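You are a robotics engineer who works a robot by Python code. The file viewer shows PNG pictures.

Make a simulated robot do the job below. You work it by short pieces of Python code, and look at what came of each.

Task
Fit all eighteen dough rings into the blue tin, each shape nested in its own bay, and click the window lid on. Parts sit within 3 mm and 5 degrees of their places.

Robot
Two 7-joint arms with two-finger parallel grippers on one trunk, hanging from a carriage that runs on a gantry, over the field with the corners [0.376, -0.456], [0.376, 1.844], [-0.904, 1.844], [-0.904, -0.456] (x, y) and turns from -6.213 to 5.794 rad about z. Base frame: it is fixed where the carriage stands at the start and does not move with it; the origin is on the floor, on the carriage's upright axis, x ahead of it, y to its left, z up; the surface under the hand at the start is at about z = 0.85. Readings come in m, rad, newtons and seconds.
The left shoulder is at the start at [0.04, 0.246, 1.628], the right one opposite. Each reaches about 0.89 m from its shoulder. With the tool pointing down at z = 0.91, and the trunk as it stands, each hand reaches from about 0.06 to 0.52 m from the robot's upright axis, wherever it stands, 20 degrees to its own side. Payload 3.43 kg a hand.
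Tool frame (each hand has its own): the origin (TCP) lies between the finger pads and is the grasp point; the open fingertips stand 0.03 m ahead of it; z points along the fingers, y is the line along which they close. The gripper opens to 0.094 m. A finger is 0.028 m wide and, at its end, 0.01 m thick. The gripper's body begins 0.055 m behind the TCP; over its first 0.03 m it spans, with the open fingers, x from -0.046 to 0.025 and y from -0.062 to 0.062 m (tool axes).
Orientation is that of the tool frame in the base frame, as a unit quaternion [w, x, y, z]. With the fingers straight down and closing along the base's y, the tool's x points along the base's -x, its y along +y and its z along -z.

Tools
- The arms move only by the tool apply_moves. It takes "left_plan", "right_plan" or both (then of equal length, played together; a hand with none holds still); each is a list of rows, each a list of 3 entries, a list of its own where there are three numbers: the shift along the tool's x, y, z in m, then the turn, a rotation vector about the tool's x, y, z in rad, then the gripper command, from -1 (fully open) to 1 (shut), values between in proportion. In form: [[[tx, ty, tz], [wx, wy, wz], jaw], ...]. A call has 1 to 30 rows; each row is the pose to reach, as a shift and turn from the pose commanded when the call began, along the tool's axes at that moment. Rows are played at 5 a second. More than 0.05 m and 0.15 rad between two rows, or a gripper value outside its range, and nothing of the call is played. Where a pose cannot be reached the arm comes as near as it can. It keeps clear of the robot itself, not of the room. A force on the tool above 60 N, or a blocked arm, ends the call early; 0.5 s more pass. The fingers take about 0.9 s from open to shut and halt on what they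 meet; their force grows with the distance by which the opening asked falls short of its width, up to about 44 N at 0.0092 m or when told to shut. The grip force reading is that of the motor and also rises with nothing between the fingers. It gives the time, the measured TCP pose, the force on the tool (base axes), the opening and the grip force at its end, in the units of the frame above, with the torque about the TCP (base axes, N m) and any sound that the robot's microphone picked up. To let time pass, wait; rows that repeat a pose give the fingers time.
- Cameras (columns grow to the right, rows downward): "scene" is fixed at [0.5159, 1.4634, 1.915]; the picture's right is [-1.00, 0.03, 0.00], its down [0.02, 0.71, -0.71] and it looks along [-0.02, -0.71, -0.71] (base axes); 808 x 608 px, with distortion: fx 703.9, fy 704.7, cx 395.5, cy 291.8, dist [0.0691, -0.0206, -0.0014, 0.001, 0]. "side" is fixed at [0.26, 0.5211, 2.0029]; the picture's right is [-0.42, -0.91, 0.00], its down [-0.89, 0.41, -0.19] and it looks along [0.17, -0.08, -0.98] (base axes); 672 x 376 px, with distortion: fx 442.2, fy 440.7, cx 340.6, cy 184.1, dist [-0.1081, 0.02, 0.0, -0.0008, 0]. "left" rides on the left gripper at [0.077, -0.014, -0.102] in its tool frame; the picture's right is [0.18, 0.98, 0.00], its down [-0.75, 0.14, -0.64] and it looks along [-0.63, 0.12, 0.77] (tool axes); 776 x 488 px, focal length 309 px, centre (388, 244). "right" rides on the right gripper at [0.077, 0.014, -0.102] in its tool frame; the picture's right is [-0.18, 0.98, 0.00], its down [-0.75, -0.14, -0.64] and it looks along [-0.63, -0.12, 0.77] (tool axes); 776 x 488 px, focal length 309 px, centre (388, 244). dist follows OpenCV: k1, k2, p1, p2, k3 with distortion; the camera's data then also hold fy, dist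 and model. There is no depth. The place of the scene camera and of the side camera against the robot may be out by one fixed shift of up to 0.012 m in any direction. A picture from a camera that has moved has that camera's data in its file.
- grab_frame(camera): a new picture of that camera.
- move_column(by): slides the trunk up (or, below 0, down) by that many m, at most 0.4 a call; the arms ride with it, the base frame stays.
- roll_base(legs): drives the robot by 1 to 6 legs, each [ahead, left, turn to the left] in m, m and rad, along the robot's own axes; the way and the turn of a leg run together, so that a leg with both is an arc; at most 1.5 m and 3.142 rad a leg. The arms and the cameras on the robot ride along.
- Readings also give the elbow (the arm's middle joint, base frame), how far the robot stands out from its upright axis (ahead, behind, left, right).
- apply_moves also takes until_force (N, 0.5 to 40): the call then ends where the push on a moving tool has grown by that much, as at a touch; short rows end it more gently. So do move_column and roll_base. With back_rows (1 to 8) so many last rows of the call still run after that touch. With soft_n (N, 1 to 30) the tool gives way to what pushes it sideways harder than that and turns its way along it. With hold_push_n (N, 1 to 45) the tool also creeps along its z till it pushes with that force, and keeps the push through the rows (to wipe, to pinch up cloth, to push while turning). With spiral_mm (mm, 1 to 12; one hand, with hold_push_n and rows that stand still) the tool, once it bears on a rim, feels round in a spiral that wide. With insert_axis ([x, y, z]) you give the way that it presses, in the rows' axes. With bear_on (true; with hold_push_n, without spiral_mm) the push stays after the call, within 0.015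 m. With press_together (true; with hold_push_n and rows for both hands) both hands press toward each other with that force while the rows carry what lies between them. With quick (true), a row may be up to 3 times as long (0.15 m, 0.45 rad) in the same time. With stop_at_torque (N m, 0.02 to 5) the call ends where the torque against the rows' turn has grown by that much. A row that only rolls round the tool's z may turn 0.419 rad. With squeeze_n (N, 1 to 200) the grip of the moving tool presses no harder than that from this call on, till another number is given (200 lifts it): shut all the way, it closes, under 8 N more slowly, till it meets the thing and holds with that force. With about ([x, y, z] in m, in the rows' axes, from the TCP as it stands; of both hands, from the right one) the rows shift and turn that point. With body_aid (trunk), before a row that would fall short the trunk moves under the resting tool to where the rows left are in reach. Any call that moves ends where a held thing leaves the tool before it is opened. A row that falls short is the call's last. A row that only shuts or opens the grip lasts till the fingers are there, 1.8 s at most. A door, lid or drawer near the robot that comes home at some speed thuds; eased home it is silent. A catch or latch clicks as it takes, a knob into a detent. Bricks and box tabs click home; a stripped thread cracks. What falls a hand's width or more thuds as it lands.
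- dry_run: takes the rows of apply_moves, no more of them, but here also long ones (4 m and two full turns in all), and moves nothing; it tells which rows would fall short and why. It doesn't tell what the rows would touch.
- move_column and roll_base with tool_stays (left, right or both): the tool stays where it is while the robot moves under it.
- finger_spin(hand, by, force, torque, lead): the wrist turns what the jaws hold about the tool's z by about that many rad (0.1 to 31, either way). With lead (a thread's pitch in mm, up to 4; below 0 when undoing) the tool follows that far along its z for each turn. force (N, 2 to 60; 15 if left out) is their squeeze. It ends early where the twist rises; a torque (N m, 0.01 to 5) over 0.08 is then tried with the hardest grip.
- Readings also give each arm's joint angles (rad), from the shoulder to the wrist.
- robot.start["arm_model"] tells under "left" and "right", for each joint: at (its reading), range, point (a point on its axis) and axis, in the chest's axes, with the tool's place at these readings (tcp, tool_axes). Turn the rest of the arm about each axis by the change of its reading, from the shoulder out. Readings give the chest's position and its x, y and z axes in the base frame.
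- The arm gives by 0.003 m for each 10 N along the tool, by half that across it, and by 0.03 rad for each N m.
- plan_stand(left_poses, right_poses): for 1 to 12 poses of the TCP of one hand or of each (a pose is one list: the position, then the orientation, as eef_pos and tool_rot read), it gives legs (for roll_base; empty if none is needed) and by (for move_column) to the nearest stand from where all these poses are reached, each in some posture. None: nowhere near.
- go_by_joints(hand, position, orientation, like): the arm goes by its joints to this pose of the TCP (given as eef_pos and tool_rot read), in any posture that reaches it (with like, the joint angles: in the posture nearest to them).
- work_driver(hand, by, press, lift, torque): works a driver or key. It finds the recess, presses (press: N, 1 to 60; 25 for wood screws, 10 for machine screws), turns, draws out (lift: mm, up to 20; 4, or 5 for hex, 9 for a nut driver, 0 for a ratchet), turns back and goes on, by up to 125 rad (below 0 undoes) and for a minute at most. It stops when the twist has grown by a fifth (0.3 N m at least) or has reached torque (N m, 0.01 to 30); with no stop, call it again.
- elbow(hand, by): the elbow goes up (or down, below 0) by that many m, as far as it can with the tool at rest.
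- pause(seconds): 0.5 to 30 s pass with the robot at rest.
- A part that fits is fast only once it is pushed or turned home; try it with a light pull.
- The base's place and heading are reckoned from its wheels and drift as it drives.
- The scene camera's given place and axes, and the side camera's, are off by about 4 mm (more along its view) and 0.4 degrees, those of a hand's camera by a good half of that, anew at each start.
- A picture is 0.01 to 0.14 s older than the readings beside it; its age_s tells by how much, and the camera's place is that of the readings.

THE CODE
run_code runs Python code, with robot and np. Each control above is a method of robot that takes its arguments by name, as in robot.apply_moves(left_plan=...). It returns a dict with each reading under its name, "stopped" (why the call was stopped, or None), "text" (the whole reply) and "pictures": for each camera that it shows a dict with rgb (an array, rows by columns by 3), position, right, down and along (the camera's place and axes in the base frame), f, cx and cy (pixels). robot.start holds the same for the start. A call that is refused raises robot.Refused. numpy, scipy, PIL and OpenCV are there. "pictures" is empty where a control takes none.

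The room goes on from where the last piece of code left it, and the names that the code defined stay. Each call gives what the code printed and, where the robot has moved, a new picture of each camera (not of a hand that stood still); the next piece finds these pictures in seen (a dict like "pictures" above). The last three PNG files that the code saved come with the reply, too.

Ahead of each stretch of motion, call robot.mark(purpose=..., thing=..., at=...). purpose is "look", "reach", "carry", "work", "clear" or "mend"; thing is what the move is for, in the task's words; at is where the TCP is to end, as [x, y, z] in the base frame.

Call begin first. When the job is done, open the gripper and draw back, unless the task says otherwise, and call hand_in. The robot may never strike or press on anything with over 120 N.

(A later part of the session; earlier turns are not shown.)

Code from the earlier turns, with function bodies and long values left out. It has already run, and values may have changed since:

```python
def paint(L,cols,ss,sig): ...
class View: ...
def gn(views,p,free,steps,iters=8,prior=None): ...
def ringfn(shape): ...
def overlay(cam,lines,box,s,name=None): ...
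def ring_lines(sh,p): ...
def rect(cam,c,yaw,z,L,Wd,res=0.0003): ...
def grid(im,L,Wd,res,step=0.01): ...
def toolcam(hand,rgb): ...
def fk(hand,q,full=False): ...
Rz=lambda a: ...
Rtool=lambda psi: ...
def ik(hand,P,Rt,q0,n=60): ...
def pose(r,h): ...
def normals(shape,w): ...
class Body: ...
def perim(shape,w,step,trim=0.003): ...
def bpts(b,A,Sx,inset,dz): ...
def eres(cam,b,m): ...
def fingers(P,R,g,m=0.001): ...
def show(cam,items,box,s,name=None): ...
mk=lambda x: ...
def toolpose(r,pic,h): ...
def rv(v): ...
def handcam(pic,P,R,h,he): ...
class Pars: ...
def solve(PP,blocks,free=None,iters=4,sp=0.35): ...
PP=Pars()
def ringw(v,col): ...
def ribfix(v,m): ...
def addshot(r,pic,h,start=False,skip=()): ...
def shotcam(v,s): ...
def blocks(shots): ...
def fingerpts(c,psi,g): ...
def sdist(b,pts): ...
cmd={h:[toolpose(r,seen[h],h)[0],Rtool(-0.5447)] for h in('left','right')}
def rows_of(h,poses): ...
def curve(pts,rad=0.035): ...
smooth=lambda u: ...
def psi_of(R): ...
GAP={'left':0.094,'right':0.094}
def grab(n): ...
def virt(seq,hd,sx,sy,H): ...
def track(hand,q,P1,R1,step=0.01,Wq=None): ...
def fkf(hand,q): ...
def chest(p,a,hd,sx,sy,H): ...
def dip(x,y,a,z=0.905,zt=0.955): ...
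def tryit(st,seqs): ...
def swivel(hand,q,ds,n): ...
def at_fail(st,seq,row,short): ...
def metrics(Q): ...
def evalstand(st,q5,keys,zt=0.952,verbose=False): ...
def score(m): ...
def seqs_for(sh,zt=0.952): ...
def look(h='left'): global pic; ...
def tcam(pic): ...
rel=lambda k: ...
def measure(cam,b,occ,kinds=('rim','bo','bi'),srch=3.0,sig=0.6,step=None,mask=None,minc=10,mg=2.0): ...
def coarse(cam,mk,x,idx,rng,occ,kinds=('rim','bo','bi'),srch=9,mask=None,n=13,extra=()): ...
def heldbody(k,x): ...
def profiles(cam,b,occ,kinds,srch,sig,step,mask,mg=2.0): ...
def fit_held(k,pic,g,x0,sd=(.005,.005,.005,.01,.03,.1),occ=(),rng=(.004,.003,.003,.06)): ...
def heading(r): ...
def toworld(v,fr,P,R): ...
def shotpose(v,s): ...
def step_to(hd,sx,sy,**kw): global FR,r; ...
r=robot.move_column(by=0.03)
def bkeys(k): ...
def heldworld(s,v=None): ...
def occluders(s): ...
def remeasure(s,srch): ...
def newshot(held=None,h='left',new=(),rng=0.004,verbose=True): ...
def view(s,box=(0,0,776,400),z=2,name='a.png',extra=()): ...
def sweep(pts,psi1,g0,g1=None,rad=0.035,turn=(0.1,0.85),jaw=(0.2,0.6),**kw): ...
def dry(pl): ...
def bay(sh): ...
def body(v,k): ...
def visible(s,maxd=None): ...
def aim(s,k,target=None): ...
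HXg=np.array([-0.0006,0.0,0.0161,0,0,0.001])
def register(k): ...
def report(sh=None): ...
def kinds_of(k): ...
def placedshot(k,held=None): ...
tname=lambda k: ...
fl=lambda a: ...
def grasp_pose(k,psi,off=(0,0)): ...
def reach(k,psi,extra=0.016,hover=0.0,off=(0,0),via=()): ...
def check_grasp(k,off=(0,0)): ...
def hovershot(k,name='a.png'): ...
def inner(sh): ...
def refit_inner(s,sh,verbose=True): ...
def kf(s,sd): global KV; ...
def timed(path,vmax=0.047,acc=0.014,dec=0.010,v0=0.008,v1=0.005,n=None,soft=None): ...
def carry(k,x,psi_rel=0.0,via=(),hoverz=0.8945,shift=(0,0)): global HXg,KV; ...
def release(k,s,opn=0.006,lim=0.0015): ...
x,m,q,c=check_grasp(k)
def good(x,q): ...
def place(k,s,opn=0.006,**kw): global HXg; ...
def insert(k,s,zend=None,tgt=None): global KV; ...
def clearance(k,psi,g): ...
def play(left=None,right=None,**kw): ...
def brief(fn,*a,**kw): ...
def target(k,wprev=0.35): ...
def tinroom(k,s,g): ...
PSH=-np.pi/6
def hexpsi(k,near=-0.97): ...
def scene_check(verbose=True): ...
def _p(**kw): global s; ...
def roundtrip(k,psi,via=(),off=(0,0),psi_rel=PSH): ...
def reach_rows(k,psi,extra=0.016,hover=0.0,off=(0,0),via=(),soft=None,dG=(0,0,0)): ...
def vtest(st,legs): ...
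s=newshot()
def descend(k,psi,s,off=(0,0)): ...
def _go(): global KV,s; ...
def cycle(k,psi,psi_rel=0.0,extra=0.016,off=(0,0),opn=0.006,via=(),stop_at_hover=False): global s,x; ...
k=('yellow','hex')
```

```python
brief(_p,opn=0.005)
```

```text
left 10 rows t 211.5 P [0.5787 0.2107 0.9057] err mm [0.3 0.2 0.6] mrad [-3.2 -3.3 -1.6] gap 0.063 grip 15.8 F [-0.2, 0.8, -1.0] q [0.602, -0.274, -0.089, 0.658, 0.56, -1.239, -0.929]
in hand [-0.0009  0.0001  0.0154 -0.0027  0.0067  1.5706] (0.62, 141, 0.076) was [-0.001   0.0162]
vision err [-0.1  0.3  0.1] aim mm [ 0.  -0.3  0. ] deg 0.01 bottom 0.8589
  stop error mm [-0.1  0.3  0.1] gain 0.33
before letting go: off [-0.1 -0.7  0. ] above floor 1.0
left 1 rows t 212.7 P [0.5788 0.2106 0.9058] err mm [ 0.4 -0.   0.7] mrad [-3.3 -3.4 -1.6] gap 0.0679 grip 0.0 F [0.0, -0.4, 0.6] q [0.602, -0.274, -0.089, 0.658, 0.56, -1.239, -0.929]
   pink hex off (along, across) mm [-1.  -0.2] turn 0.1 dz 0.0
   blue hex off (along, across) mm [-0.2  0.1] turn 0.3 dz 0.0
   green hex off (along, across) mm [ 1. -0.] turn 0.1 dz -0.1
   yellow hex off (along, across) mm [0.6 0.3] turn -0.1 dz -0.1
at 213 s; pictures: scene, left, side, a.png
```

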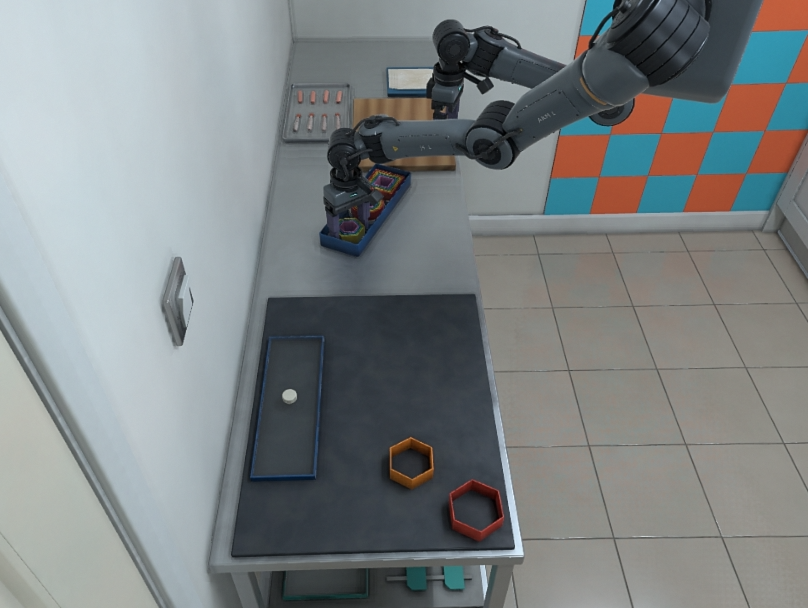

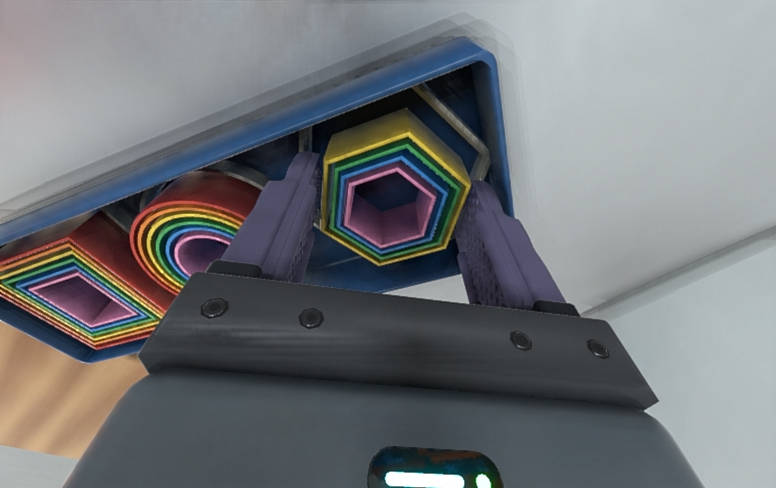

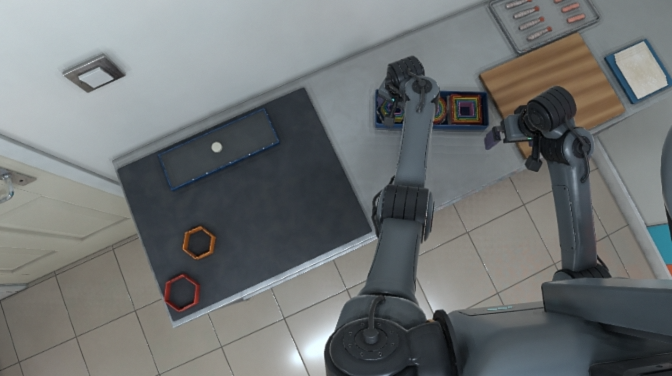

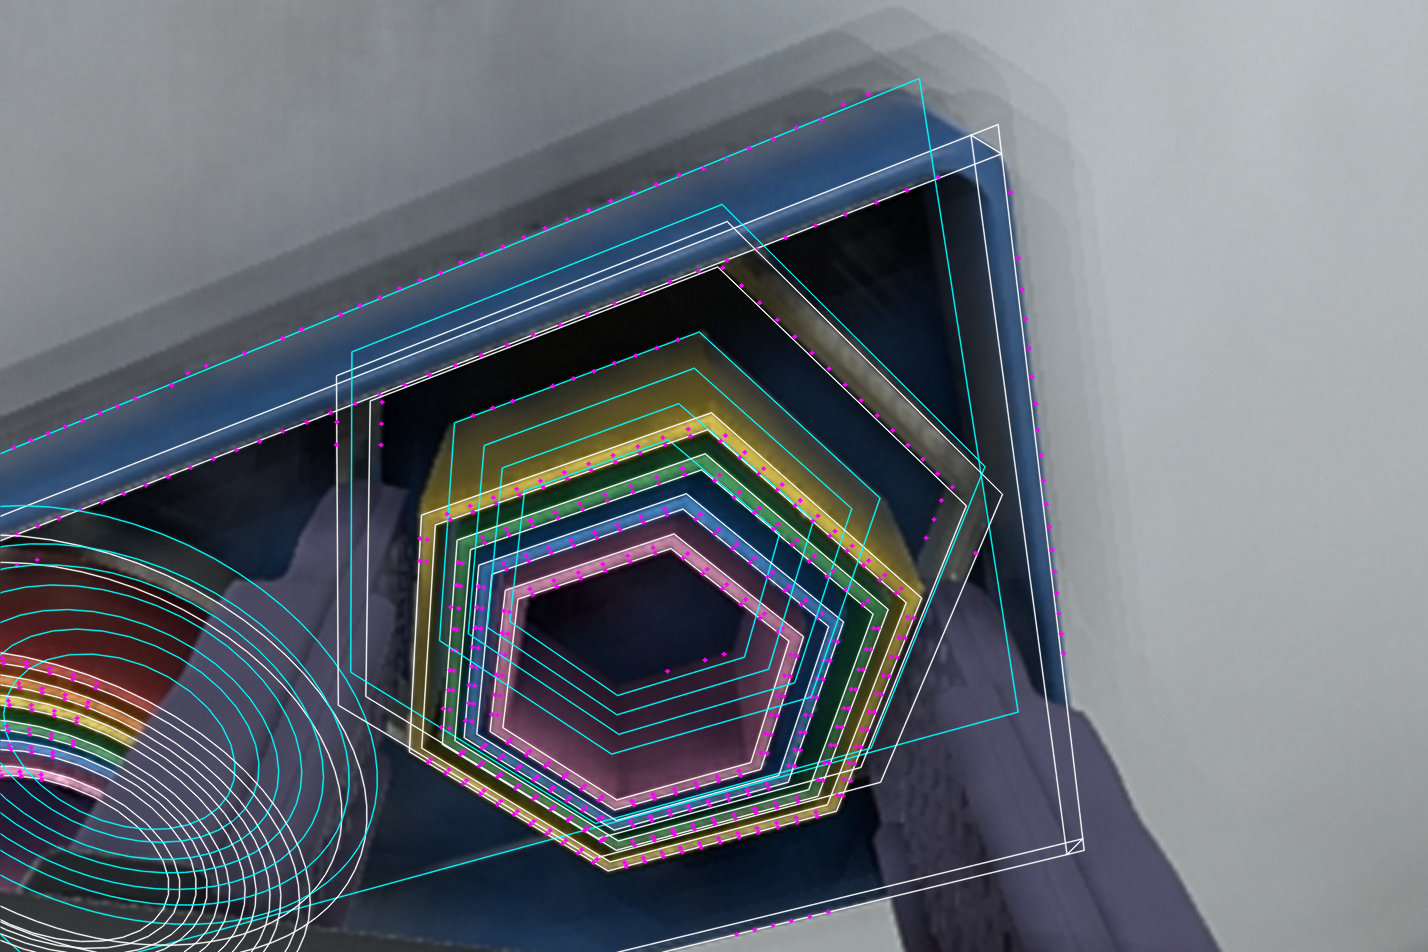

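```python
def room(col,d,opn,prel=PSH):
    c_,psi=bay('hex'); psi+=prel; P=c_-(Rtool(psi)@[d,0,0])[:2]; g=ringw(PP.v,col)+opn
    pts=fingerpts(P,psi,g); t=body(PP.v,'tin'); loc=((np.c_[pts,np.zeros(len(pts))]-t.c)@t.R)[:,:2]
    return [round(1000*float(a),1) for a in (t.w[0]/2-t.t-np.abs(loc[:,0]).max(),t.w[1]/2-t.t-np.abs(loc[:,1]).max(),sdist(body(PP.v,('red','rd','in')),pts))]
for col in('orange','red'):
    print(col,ringw(PP.v,col))
    for d in(0,.003,.005,.007,.008,.010,.012):
        print('  ',d,room(col,d,0),room(col,d,.004),room(col,d,.005))
for kk in (('orange','hex'),('red','hex')):
    print(kk,PP.v[kk],np.degrees(hexpsi(kk)),np.degrees(hexpsi(kk,-0.5)))
```

```text
orange 0.07096712735977814
   0 [3.4, 12.0, 13.9] [1.6, 11.0, 12.4] [1.2, 10.7, 12.0]
   0.003 [4.9, 9.4, 11.9] [3.1, 8.4, 10.4] [2.7, 8.1, 10.1]
   0.005 [5.9, 7.6, 10.6] [4.1, 6.6, 9.1] [3.7, 6.4, 8.7]
   0.007 [6.9, 5.9, 9.3] [5.1, 4.9, 7.8] [4.7, 4.6, 7.4]
   0.008 [7.4, 5.0, 8.7] [5.6, 4.0, 7.1] [5.2, 3.8, 6.8]
   0.01 [8.4, 3.3, 7.7] [6.6, 2.3, 6.0] [6.2, 2.0, 5.6]
   0.012 [9.4, 1.6, 6.7] [7.6, 0.6, 5.0] [7.2, 0.3, 4.6]
red 0.07899190873051987
   0 [-0.1, 9.9, 10.9] [-1.8, 8.9, 9.4] [-2.3, 8.7, 9.1]
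   0.003 [1.4, 7.3, 8.9] [-0.3, 6.3, 7.4] [-0.8, 6.1, 7.0]
   0.005 [2.4, 5.6, 7.6] [0.7, 4.6, 6.1] [0.2, 4.4, 5.7]
   0.007 [3.4, 3.9, 6.3] [1.7, 2.9, 4.8] [1.2, 2.6, 4.4]
   0.008 [3.9, 3.0, 5.6] [2.2, 2.0, 4.1] [1.7, 1.8, 3.8]
   0.01 [4.9, 1.3, 4.3] [3.2, 0.3, 2.8] [2.7, 0.0, 2.4]
   0.012 [5.9, -0.4, 3.2] [4.2, -1.4, 1.5] [3.7, -1.7, 1.1]
('orange', 'hex') [ 0.4634  0.8214 -0.0172] -30.987933267195537 -30.987933267195537
('red', 'hex') [0.3644 0.9084 0.0405] -27.680703526495925 -27.680703526495925
at 213 s; pictures: none, as the robot has not moved
```

```python
k=('orange','hex'); print(clearance(k,hexpsi(k),ringw(PP.v,k[0])+0.016))
brief(cycle,k,hexpsi(k),psi_rel=PSH,off=(0.005,0),stop_at_hover=True)
if s.get('held'): tinroom(k,s,ringw(PP.v,k[0])+0.005)
```

```text
68.0
scene check, doubtful: []
left 18 rows t 216.8 P [0.4683 0.8179 0.9065] err mm [ 0.6 -0.9  0.4] mrad [-5.7 -3.6 -2. ] gap 0.0873 grip 0.2 F [-0.4, 0.7, 0.1] q [0.154, 0.138, 0.981, 1.307, 0.625, -1.492, -1.803]
vision err mm [ 0.2 -0.4 -0.3] ring samples 138 ring res 0.11
between fingers [ 0.0055  0.0002  0.0155 -0.007   0.0145  1.5714] (0.73, 316, 0.202) expected [0.0061 0.0004 0.0164]
left 21 rows t 221.8 P [0.5812 0.2037 0.9394] err mm [-0.8 -1.4 -0.6] mrad [-0.2 -0.6  3.4] gap 0.071 grip 16.8 F [-0.4, 0.5, -0.1] q [0.593, -0.269, -0.162, 0.763, 0.641, -1.356, -0.962]
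in hand [ 0.0057  0.0001  0.0159 -0.0004  0.0175  1.571 ] (0.59, 191, 0.25) was [0.0055 0.0155]
   pink hex off (along, across) mm [-1.  -0.3] turn 0.2 dz -0.1
   blue hex off (along, across) mm [-0.2  0.1] turn 0.2 dz 0.0
   green hex off (along, across) mm [1. 0.] turn 0.0 dz -0.1
   yellow hex off (along, across) mm [0.7 0.4] turn -0.0 dz -0.0
vision err [-0.5 -0.8 -0.9] aim mm [0.5 0.9 0. ] deg -0.27 bottom 0.8936
  stop error mm [-0.5 -0.8 -0.9] gain 0.13
waiting at the hover

finger room mm {'end': 3.7, 'side': 6.2, 'sq': 101.4, 'rd': 8.7}
at 222 s; pictures: scene, left, side, a.png
```

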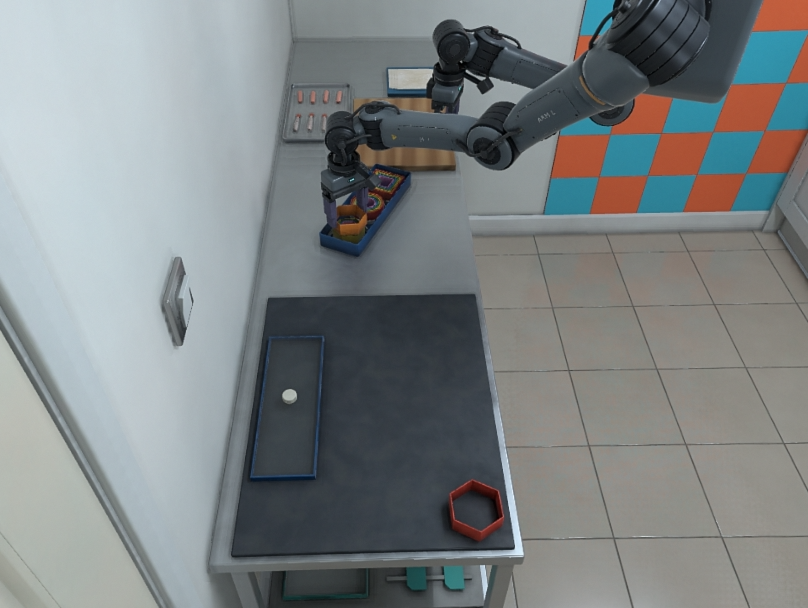

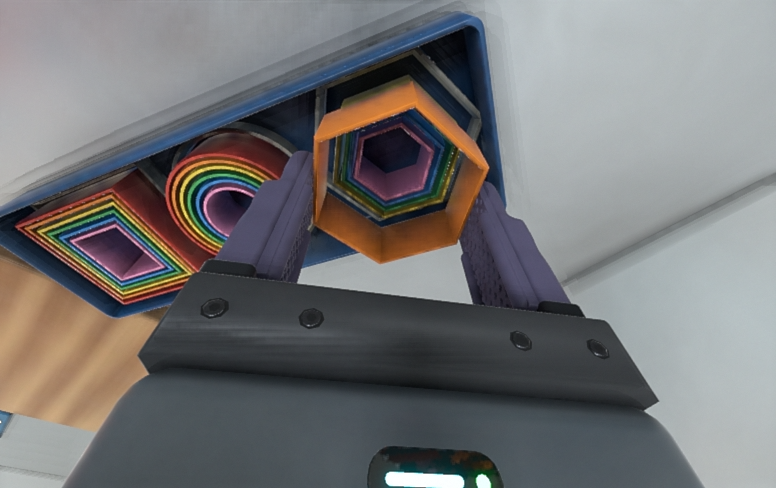

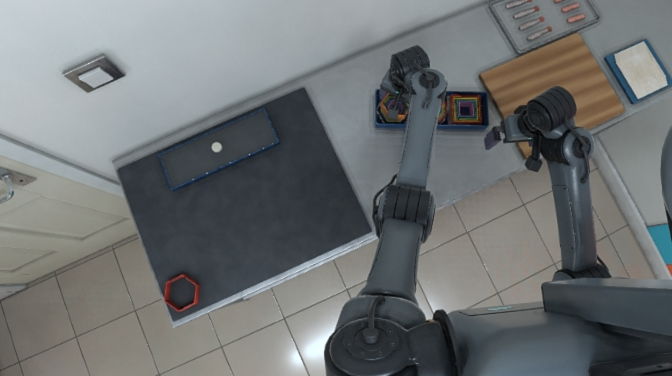

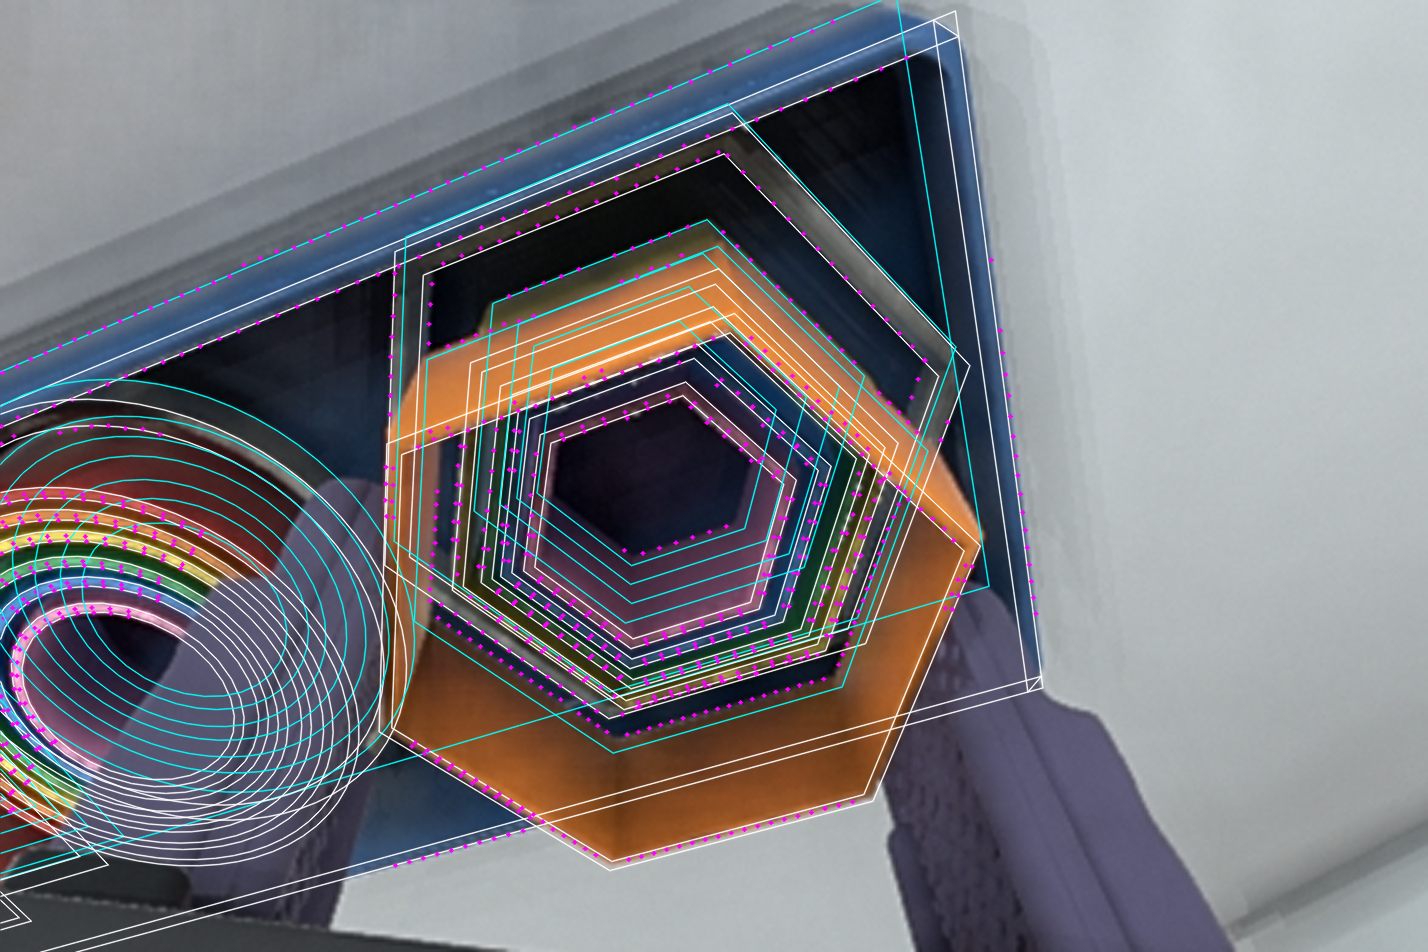

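```python
HXg[0]+=0.6*(s['x2'][0]-HXg[0]); s['held']=(k,HXg)
brief(_p,opn=0.005)
```

```text
left 10 rows t 224.1 P [0.5821 0.2049 0.9048] err mm [ 0.1 -0.1  0.5] mrad [ 0.5 -1.2  3.2] gap 0.071 grip 16.5 F [1.3, 0.4, -0.9] q [0.642, -0.278, -0.077, 0.588, 0.527, -1.216, -0.888]
in hand [ 0.0058  0.0002  0.0157 -0.0022  0.0089  1.5714] (0.46, 170, 0.13) was [0.0056 0.0155]
vision err [-0.2  0.2 -0.1] aim mm [ 0.2 -0.2  0. ] deg -0.26 bottom 0.8587
  stop error mm [-0.2  0.2 -0.1] gain 0.31
before letting go: off [ 0.3 -0.5  0. ] above floor 0.3
left 1 rows t 224.8 P [0.582  0.2052 0.9033] err mm [ 0.   0.2 -1. ] mrad [-0.2 -1.6  3.8] gap 0.0763 grip 0.0 F [-0.5, 0.7, 0.4] q [0.644, -0.278, -0.075, 0.581, 0.524, -1.211, -0.885]
   pink hex off (along, across) mm [-1.  -0.3] turn 0.2 dz -0.1
   blue hex off (along, across) mm [-0.2  0.1] turn 0.2 dz -0.0
   green hex off (along, across) mm [1. 0.] turn -0.0 dz -0.1
   yellow hex off (along, across) mm [0.7 0.3] turn -0.1 dz -0.2
   orange hex off (along, across) mm [0.4 0.1] turn 0.3 dz 0.0
at 225 s; pictures: scene, left, side, a.png
```

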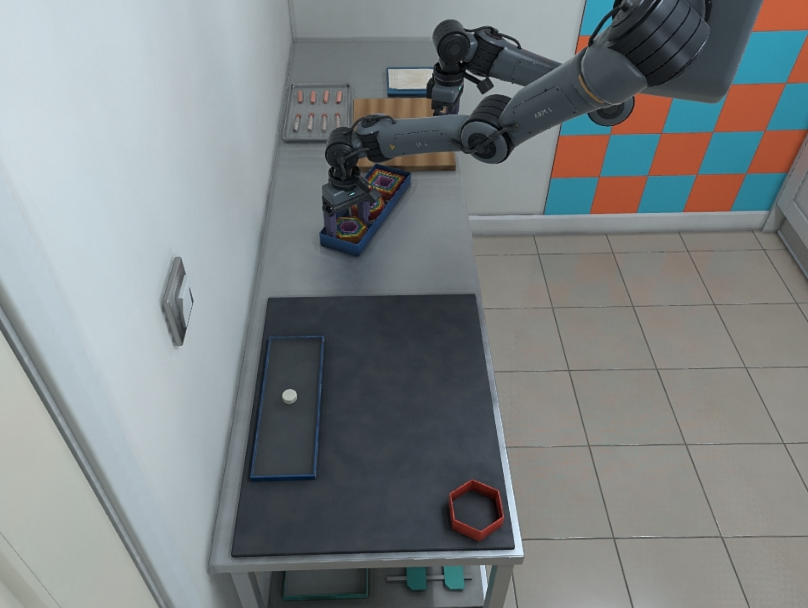

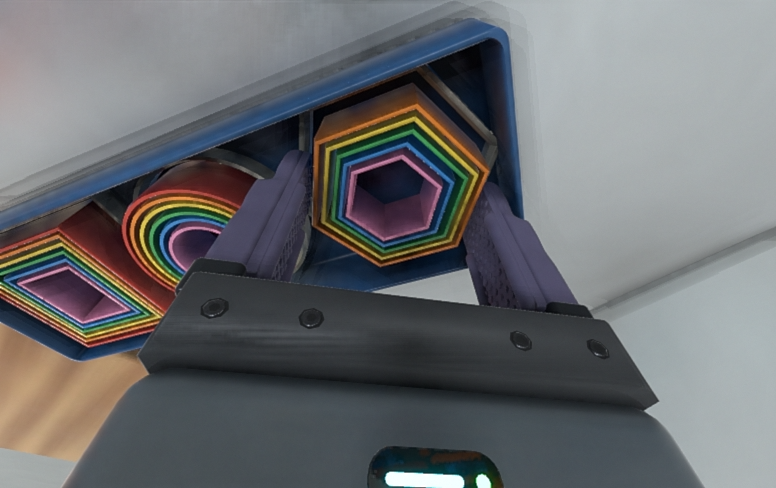

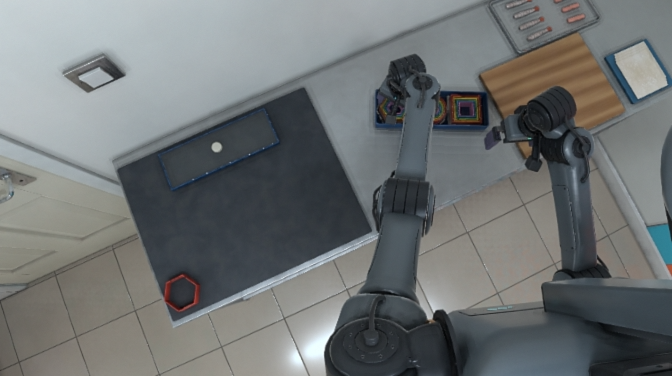

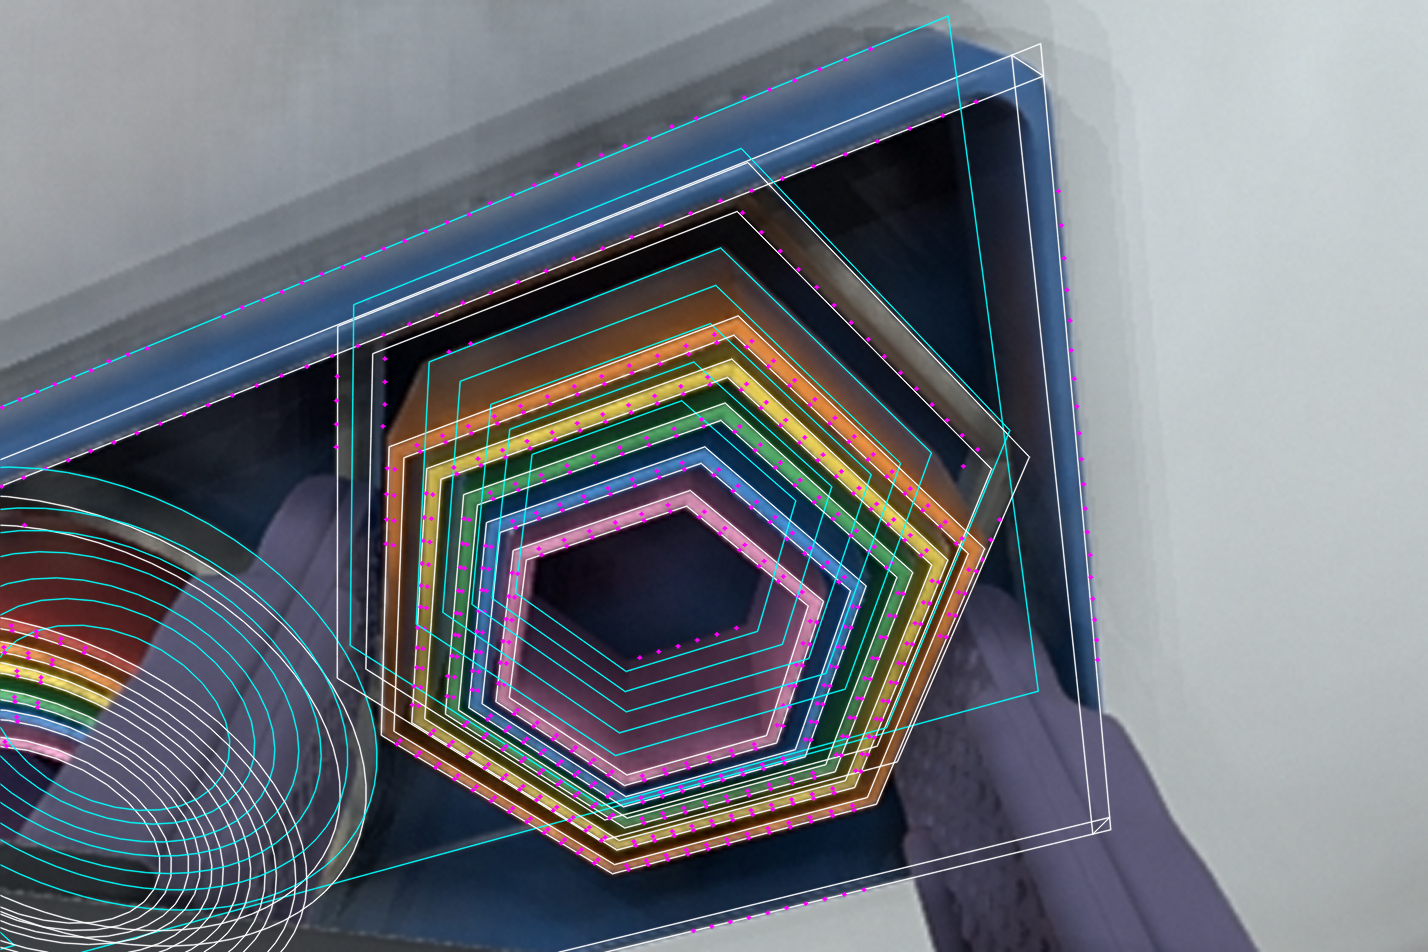

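```python
k=('red','hex')
brief(cycle,k,hexpsi(k),psi_rel=PSH,off=(0.0072,0),stop_at_hover=True)
if s.get('held'): tinroom(k,s,ringw(PP.v,k[0])); tinroom(k,s,ringw(PP.v,k[0])+0.004)
```

```text
scene check, doubtful: []
left 21 rows t 229.4 P [0.372  0.9049 0.9066] err mm [ 1.1 -0.2  0.6] mrad [-5.2  2.6 -6.4] gap 0.0913 grip 0.0 F [0.3, 0.2, -0.3] q [0.105, 0.182, 1.269, 1.3, 0.639, -1.494, -2.049]
vision err mm [0.4 0.  0.2] ring samples 154 ring res 0.13
between fingers [ 0.0074 -0.0002  0.016  -0.0088  0.0077  1.5753] (0.68, 350, 0.231) expected [ 0.0083 -0.0003  0.0166]
left 23 rows t 235.1 P [0.5836 0.2035 0.9404] err mm [ 0.4  0.2 -0.2] mrad [0.3 2.1 5. ] gap 0.0794 grip 17.0 F [0.0, -0.1, -0.2] q [0.602, -0.267, -0.162, 0.752, 0.628, -1.356, -0.948]
in hand [ 0.0071 -0.0001  0.0164 -0.0065  0.0168  1.5769] (0.56, 219, 0.224) was [0.0074 0.016 ]
   pink hex off (along, across) mm [-1.  -0.3] turn 0.2 dz -0.2
   blue hex off (along, across) mm [-0.1  0. ] turn 0.2 dz -0.1
   green hex off (along, across) mm [1.  0.1] turn -0.1 dz -0.2
   yellow hex off (along, across) mm [0.7 0.2] turn -0.0 dz -0.2
   orange hex off (along, across) mm [0.5 0.2] turn 0.3 dz -0.0
vision err [ 0.1 -0.2 -0.2] aim mm [-0.1  0.1  0. ] deg -0.34 bottom 0.8943
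  stop error mm [ 0.1 -0.1 -0.2] gain 0.12
waiting at the hover

finger room mm {'end': 3.5, 'side': 3.5, 'sq': 99.0, 'rd': 6.1}
finger room mm {'end': 1.8, 'side': 2.5, 'sq': 97.2, 'rd': 4.6}
at 235 s; pictures: scene, left, side, a.png
```

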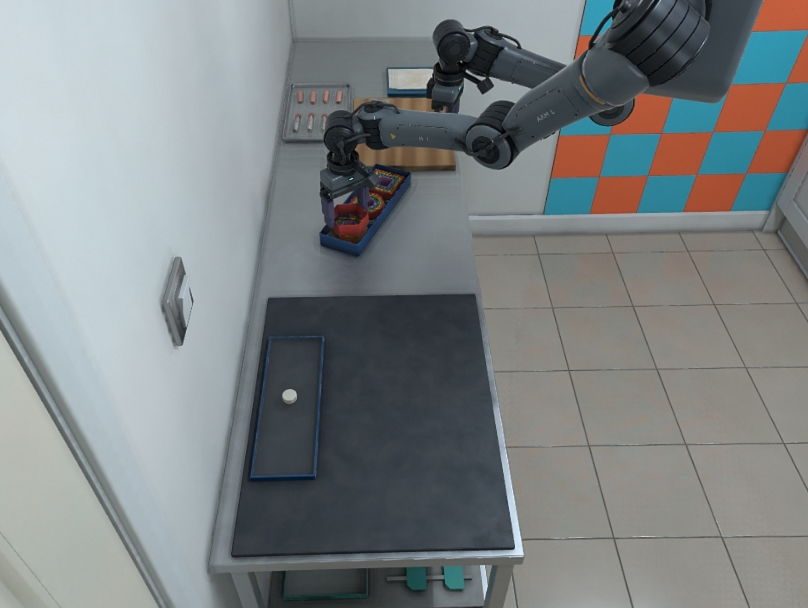

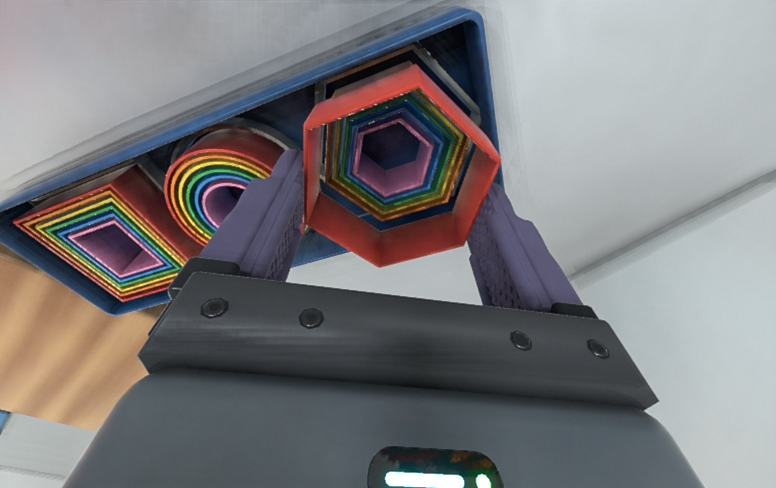

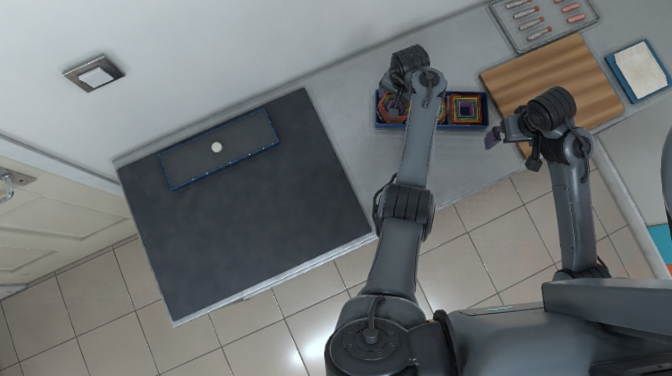

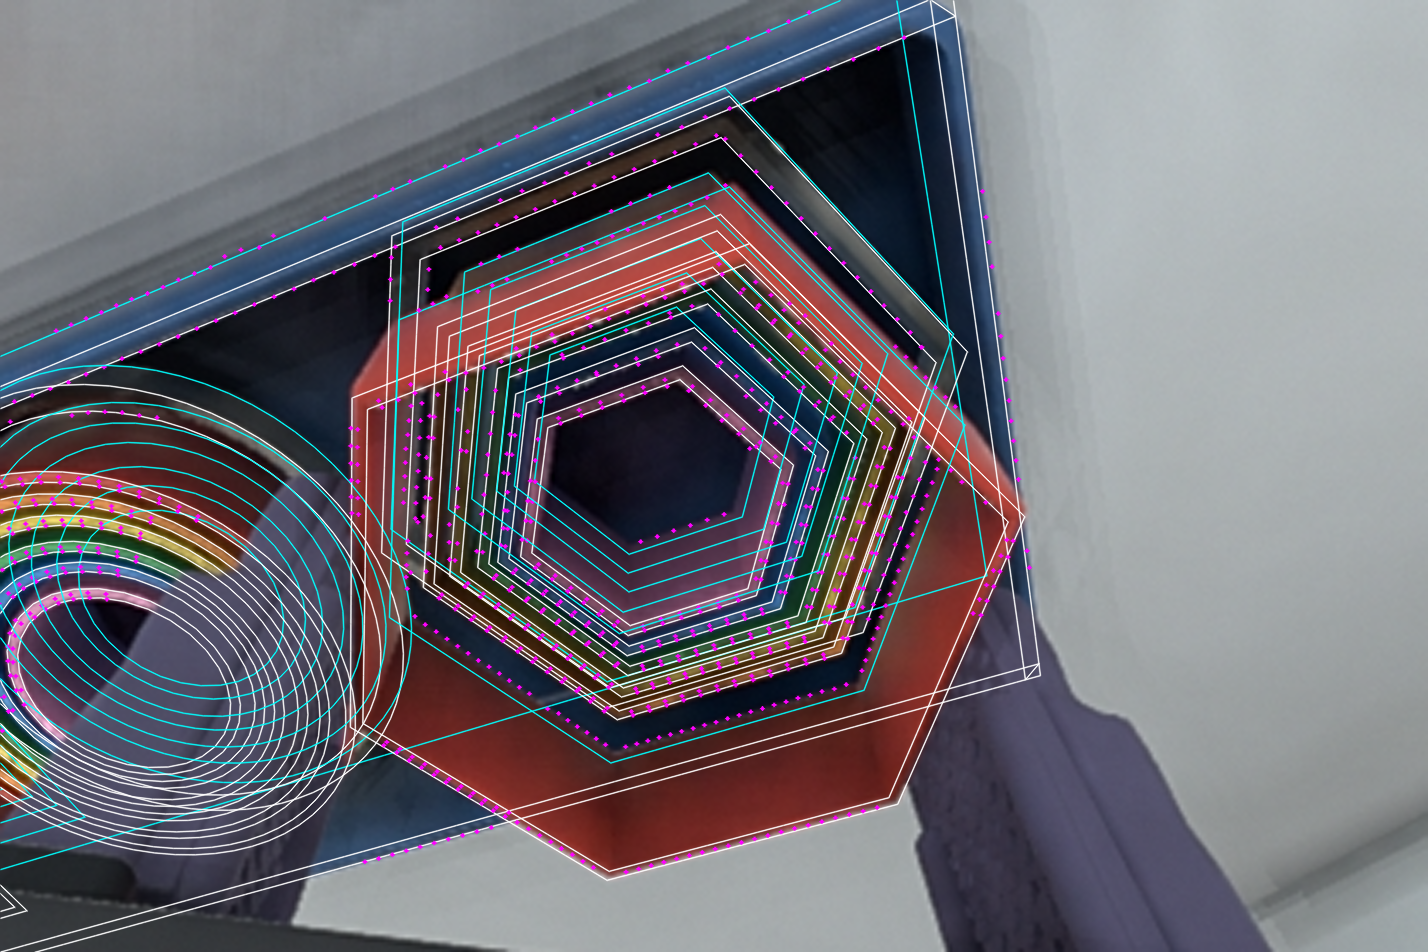

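```python
HXg[0]+=0.6*(s['x2'][0]-HXg[0]); s['held']=(k,HXg)
brief(_p,opn=0.0045)
```

```text
left 11 rows t 237.7 P [0.5828 0.2028 0.9055] err mm [-0.3 -0.6  0.7] mrad [2.2 1.2 5.3] gap 0.0794 grip 17.6 F [0.2, -0.5, -0.6] q [0.654, -0.279, -0.079, 0.569, 0.513, -1.215, -0.867]
in hand [ 0.0074  0.0002  0.0164 -0.0039 -0.0055  1.5741] (0.52, 211, 0.169) was [0.0072 0.016 ]
vision err [-0.1 -0.8  0.2] aim mm [0.2 0.8 0. ] deg -0.38 bottom 0.859
  stop error mm [-0.1 -0.8  0.2] gain 0.30
before letting go: off [0.2 0.6 0. ] above floor 0.6
left 1 rows t 238.7 P [0.5828 0.2025 0.9051] err mm [-0.2 -0.7  0.2] mrad [ 2.7  1.6 -4.3] gap 0.0829 grip 0.0 F [0.0, 0.9, -0.2] q [0.653, -0.278, -0.08, 0.571, 0.51, -1.215, -0.874]
   pink hex off (along, across) mm [-0.9 -0.3] turn 0.2 dz -0.2
   blue hex off (along, across) mm [-0.1  0. ] turn 0.2 dz -0.1
   green hex off (along, across) mm [1.1 0.1] turn -0.1 dz -0.2
   yellow hex off (along, across) mm [0.7 0.2] turn -0.0 dz -0.2
   orange hex off (along, across) mm [0.5 0.1] turn 0.3 dz -0.1
   red hex off (along, across) mm [-0.6  0.3] turn 0.0 dz -0.0
at 239 s; pictures: scene, left, side, a.png
```

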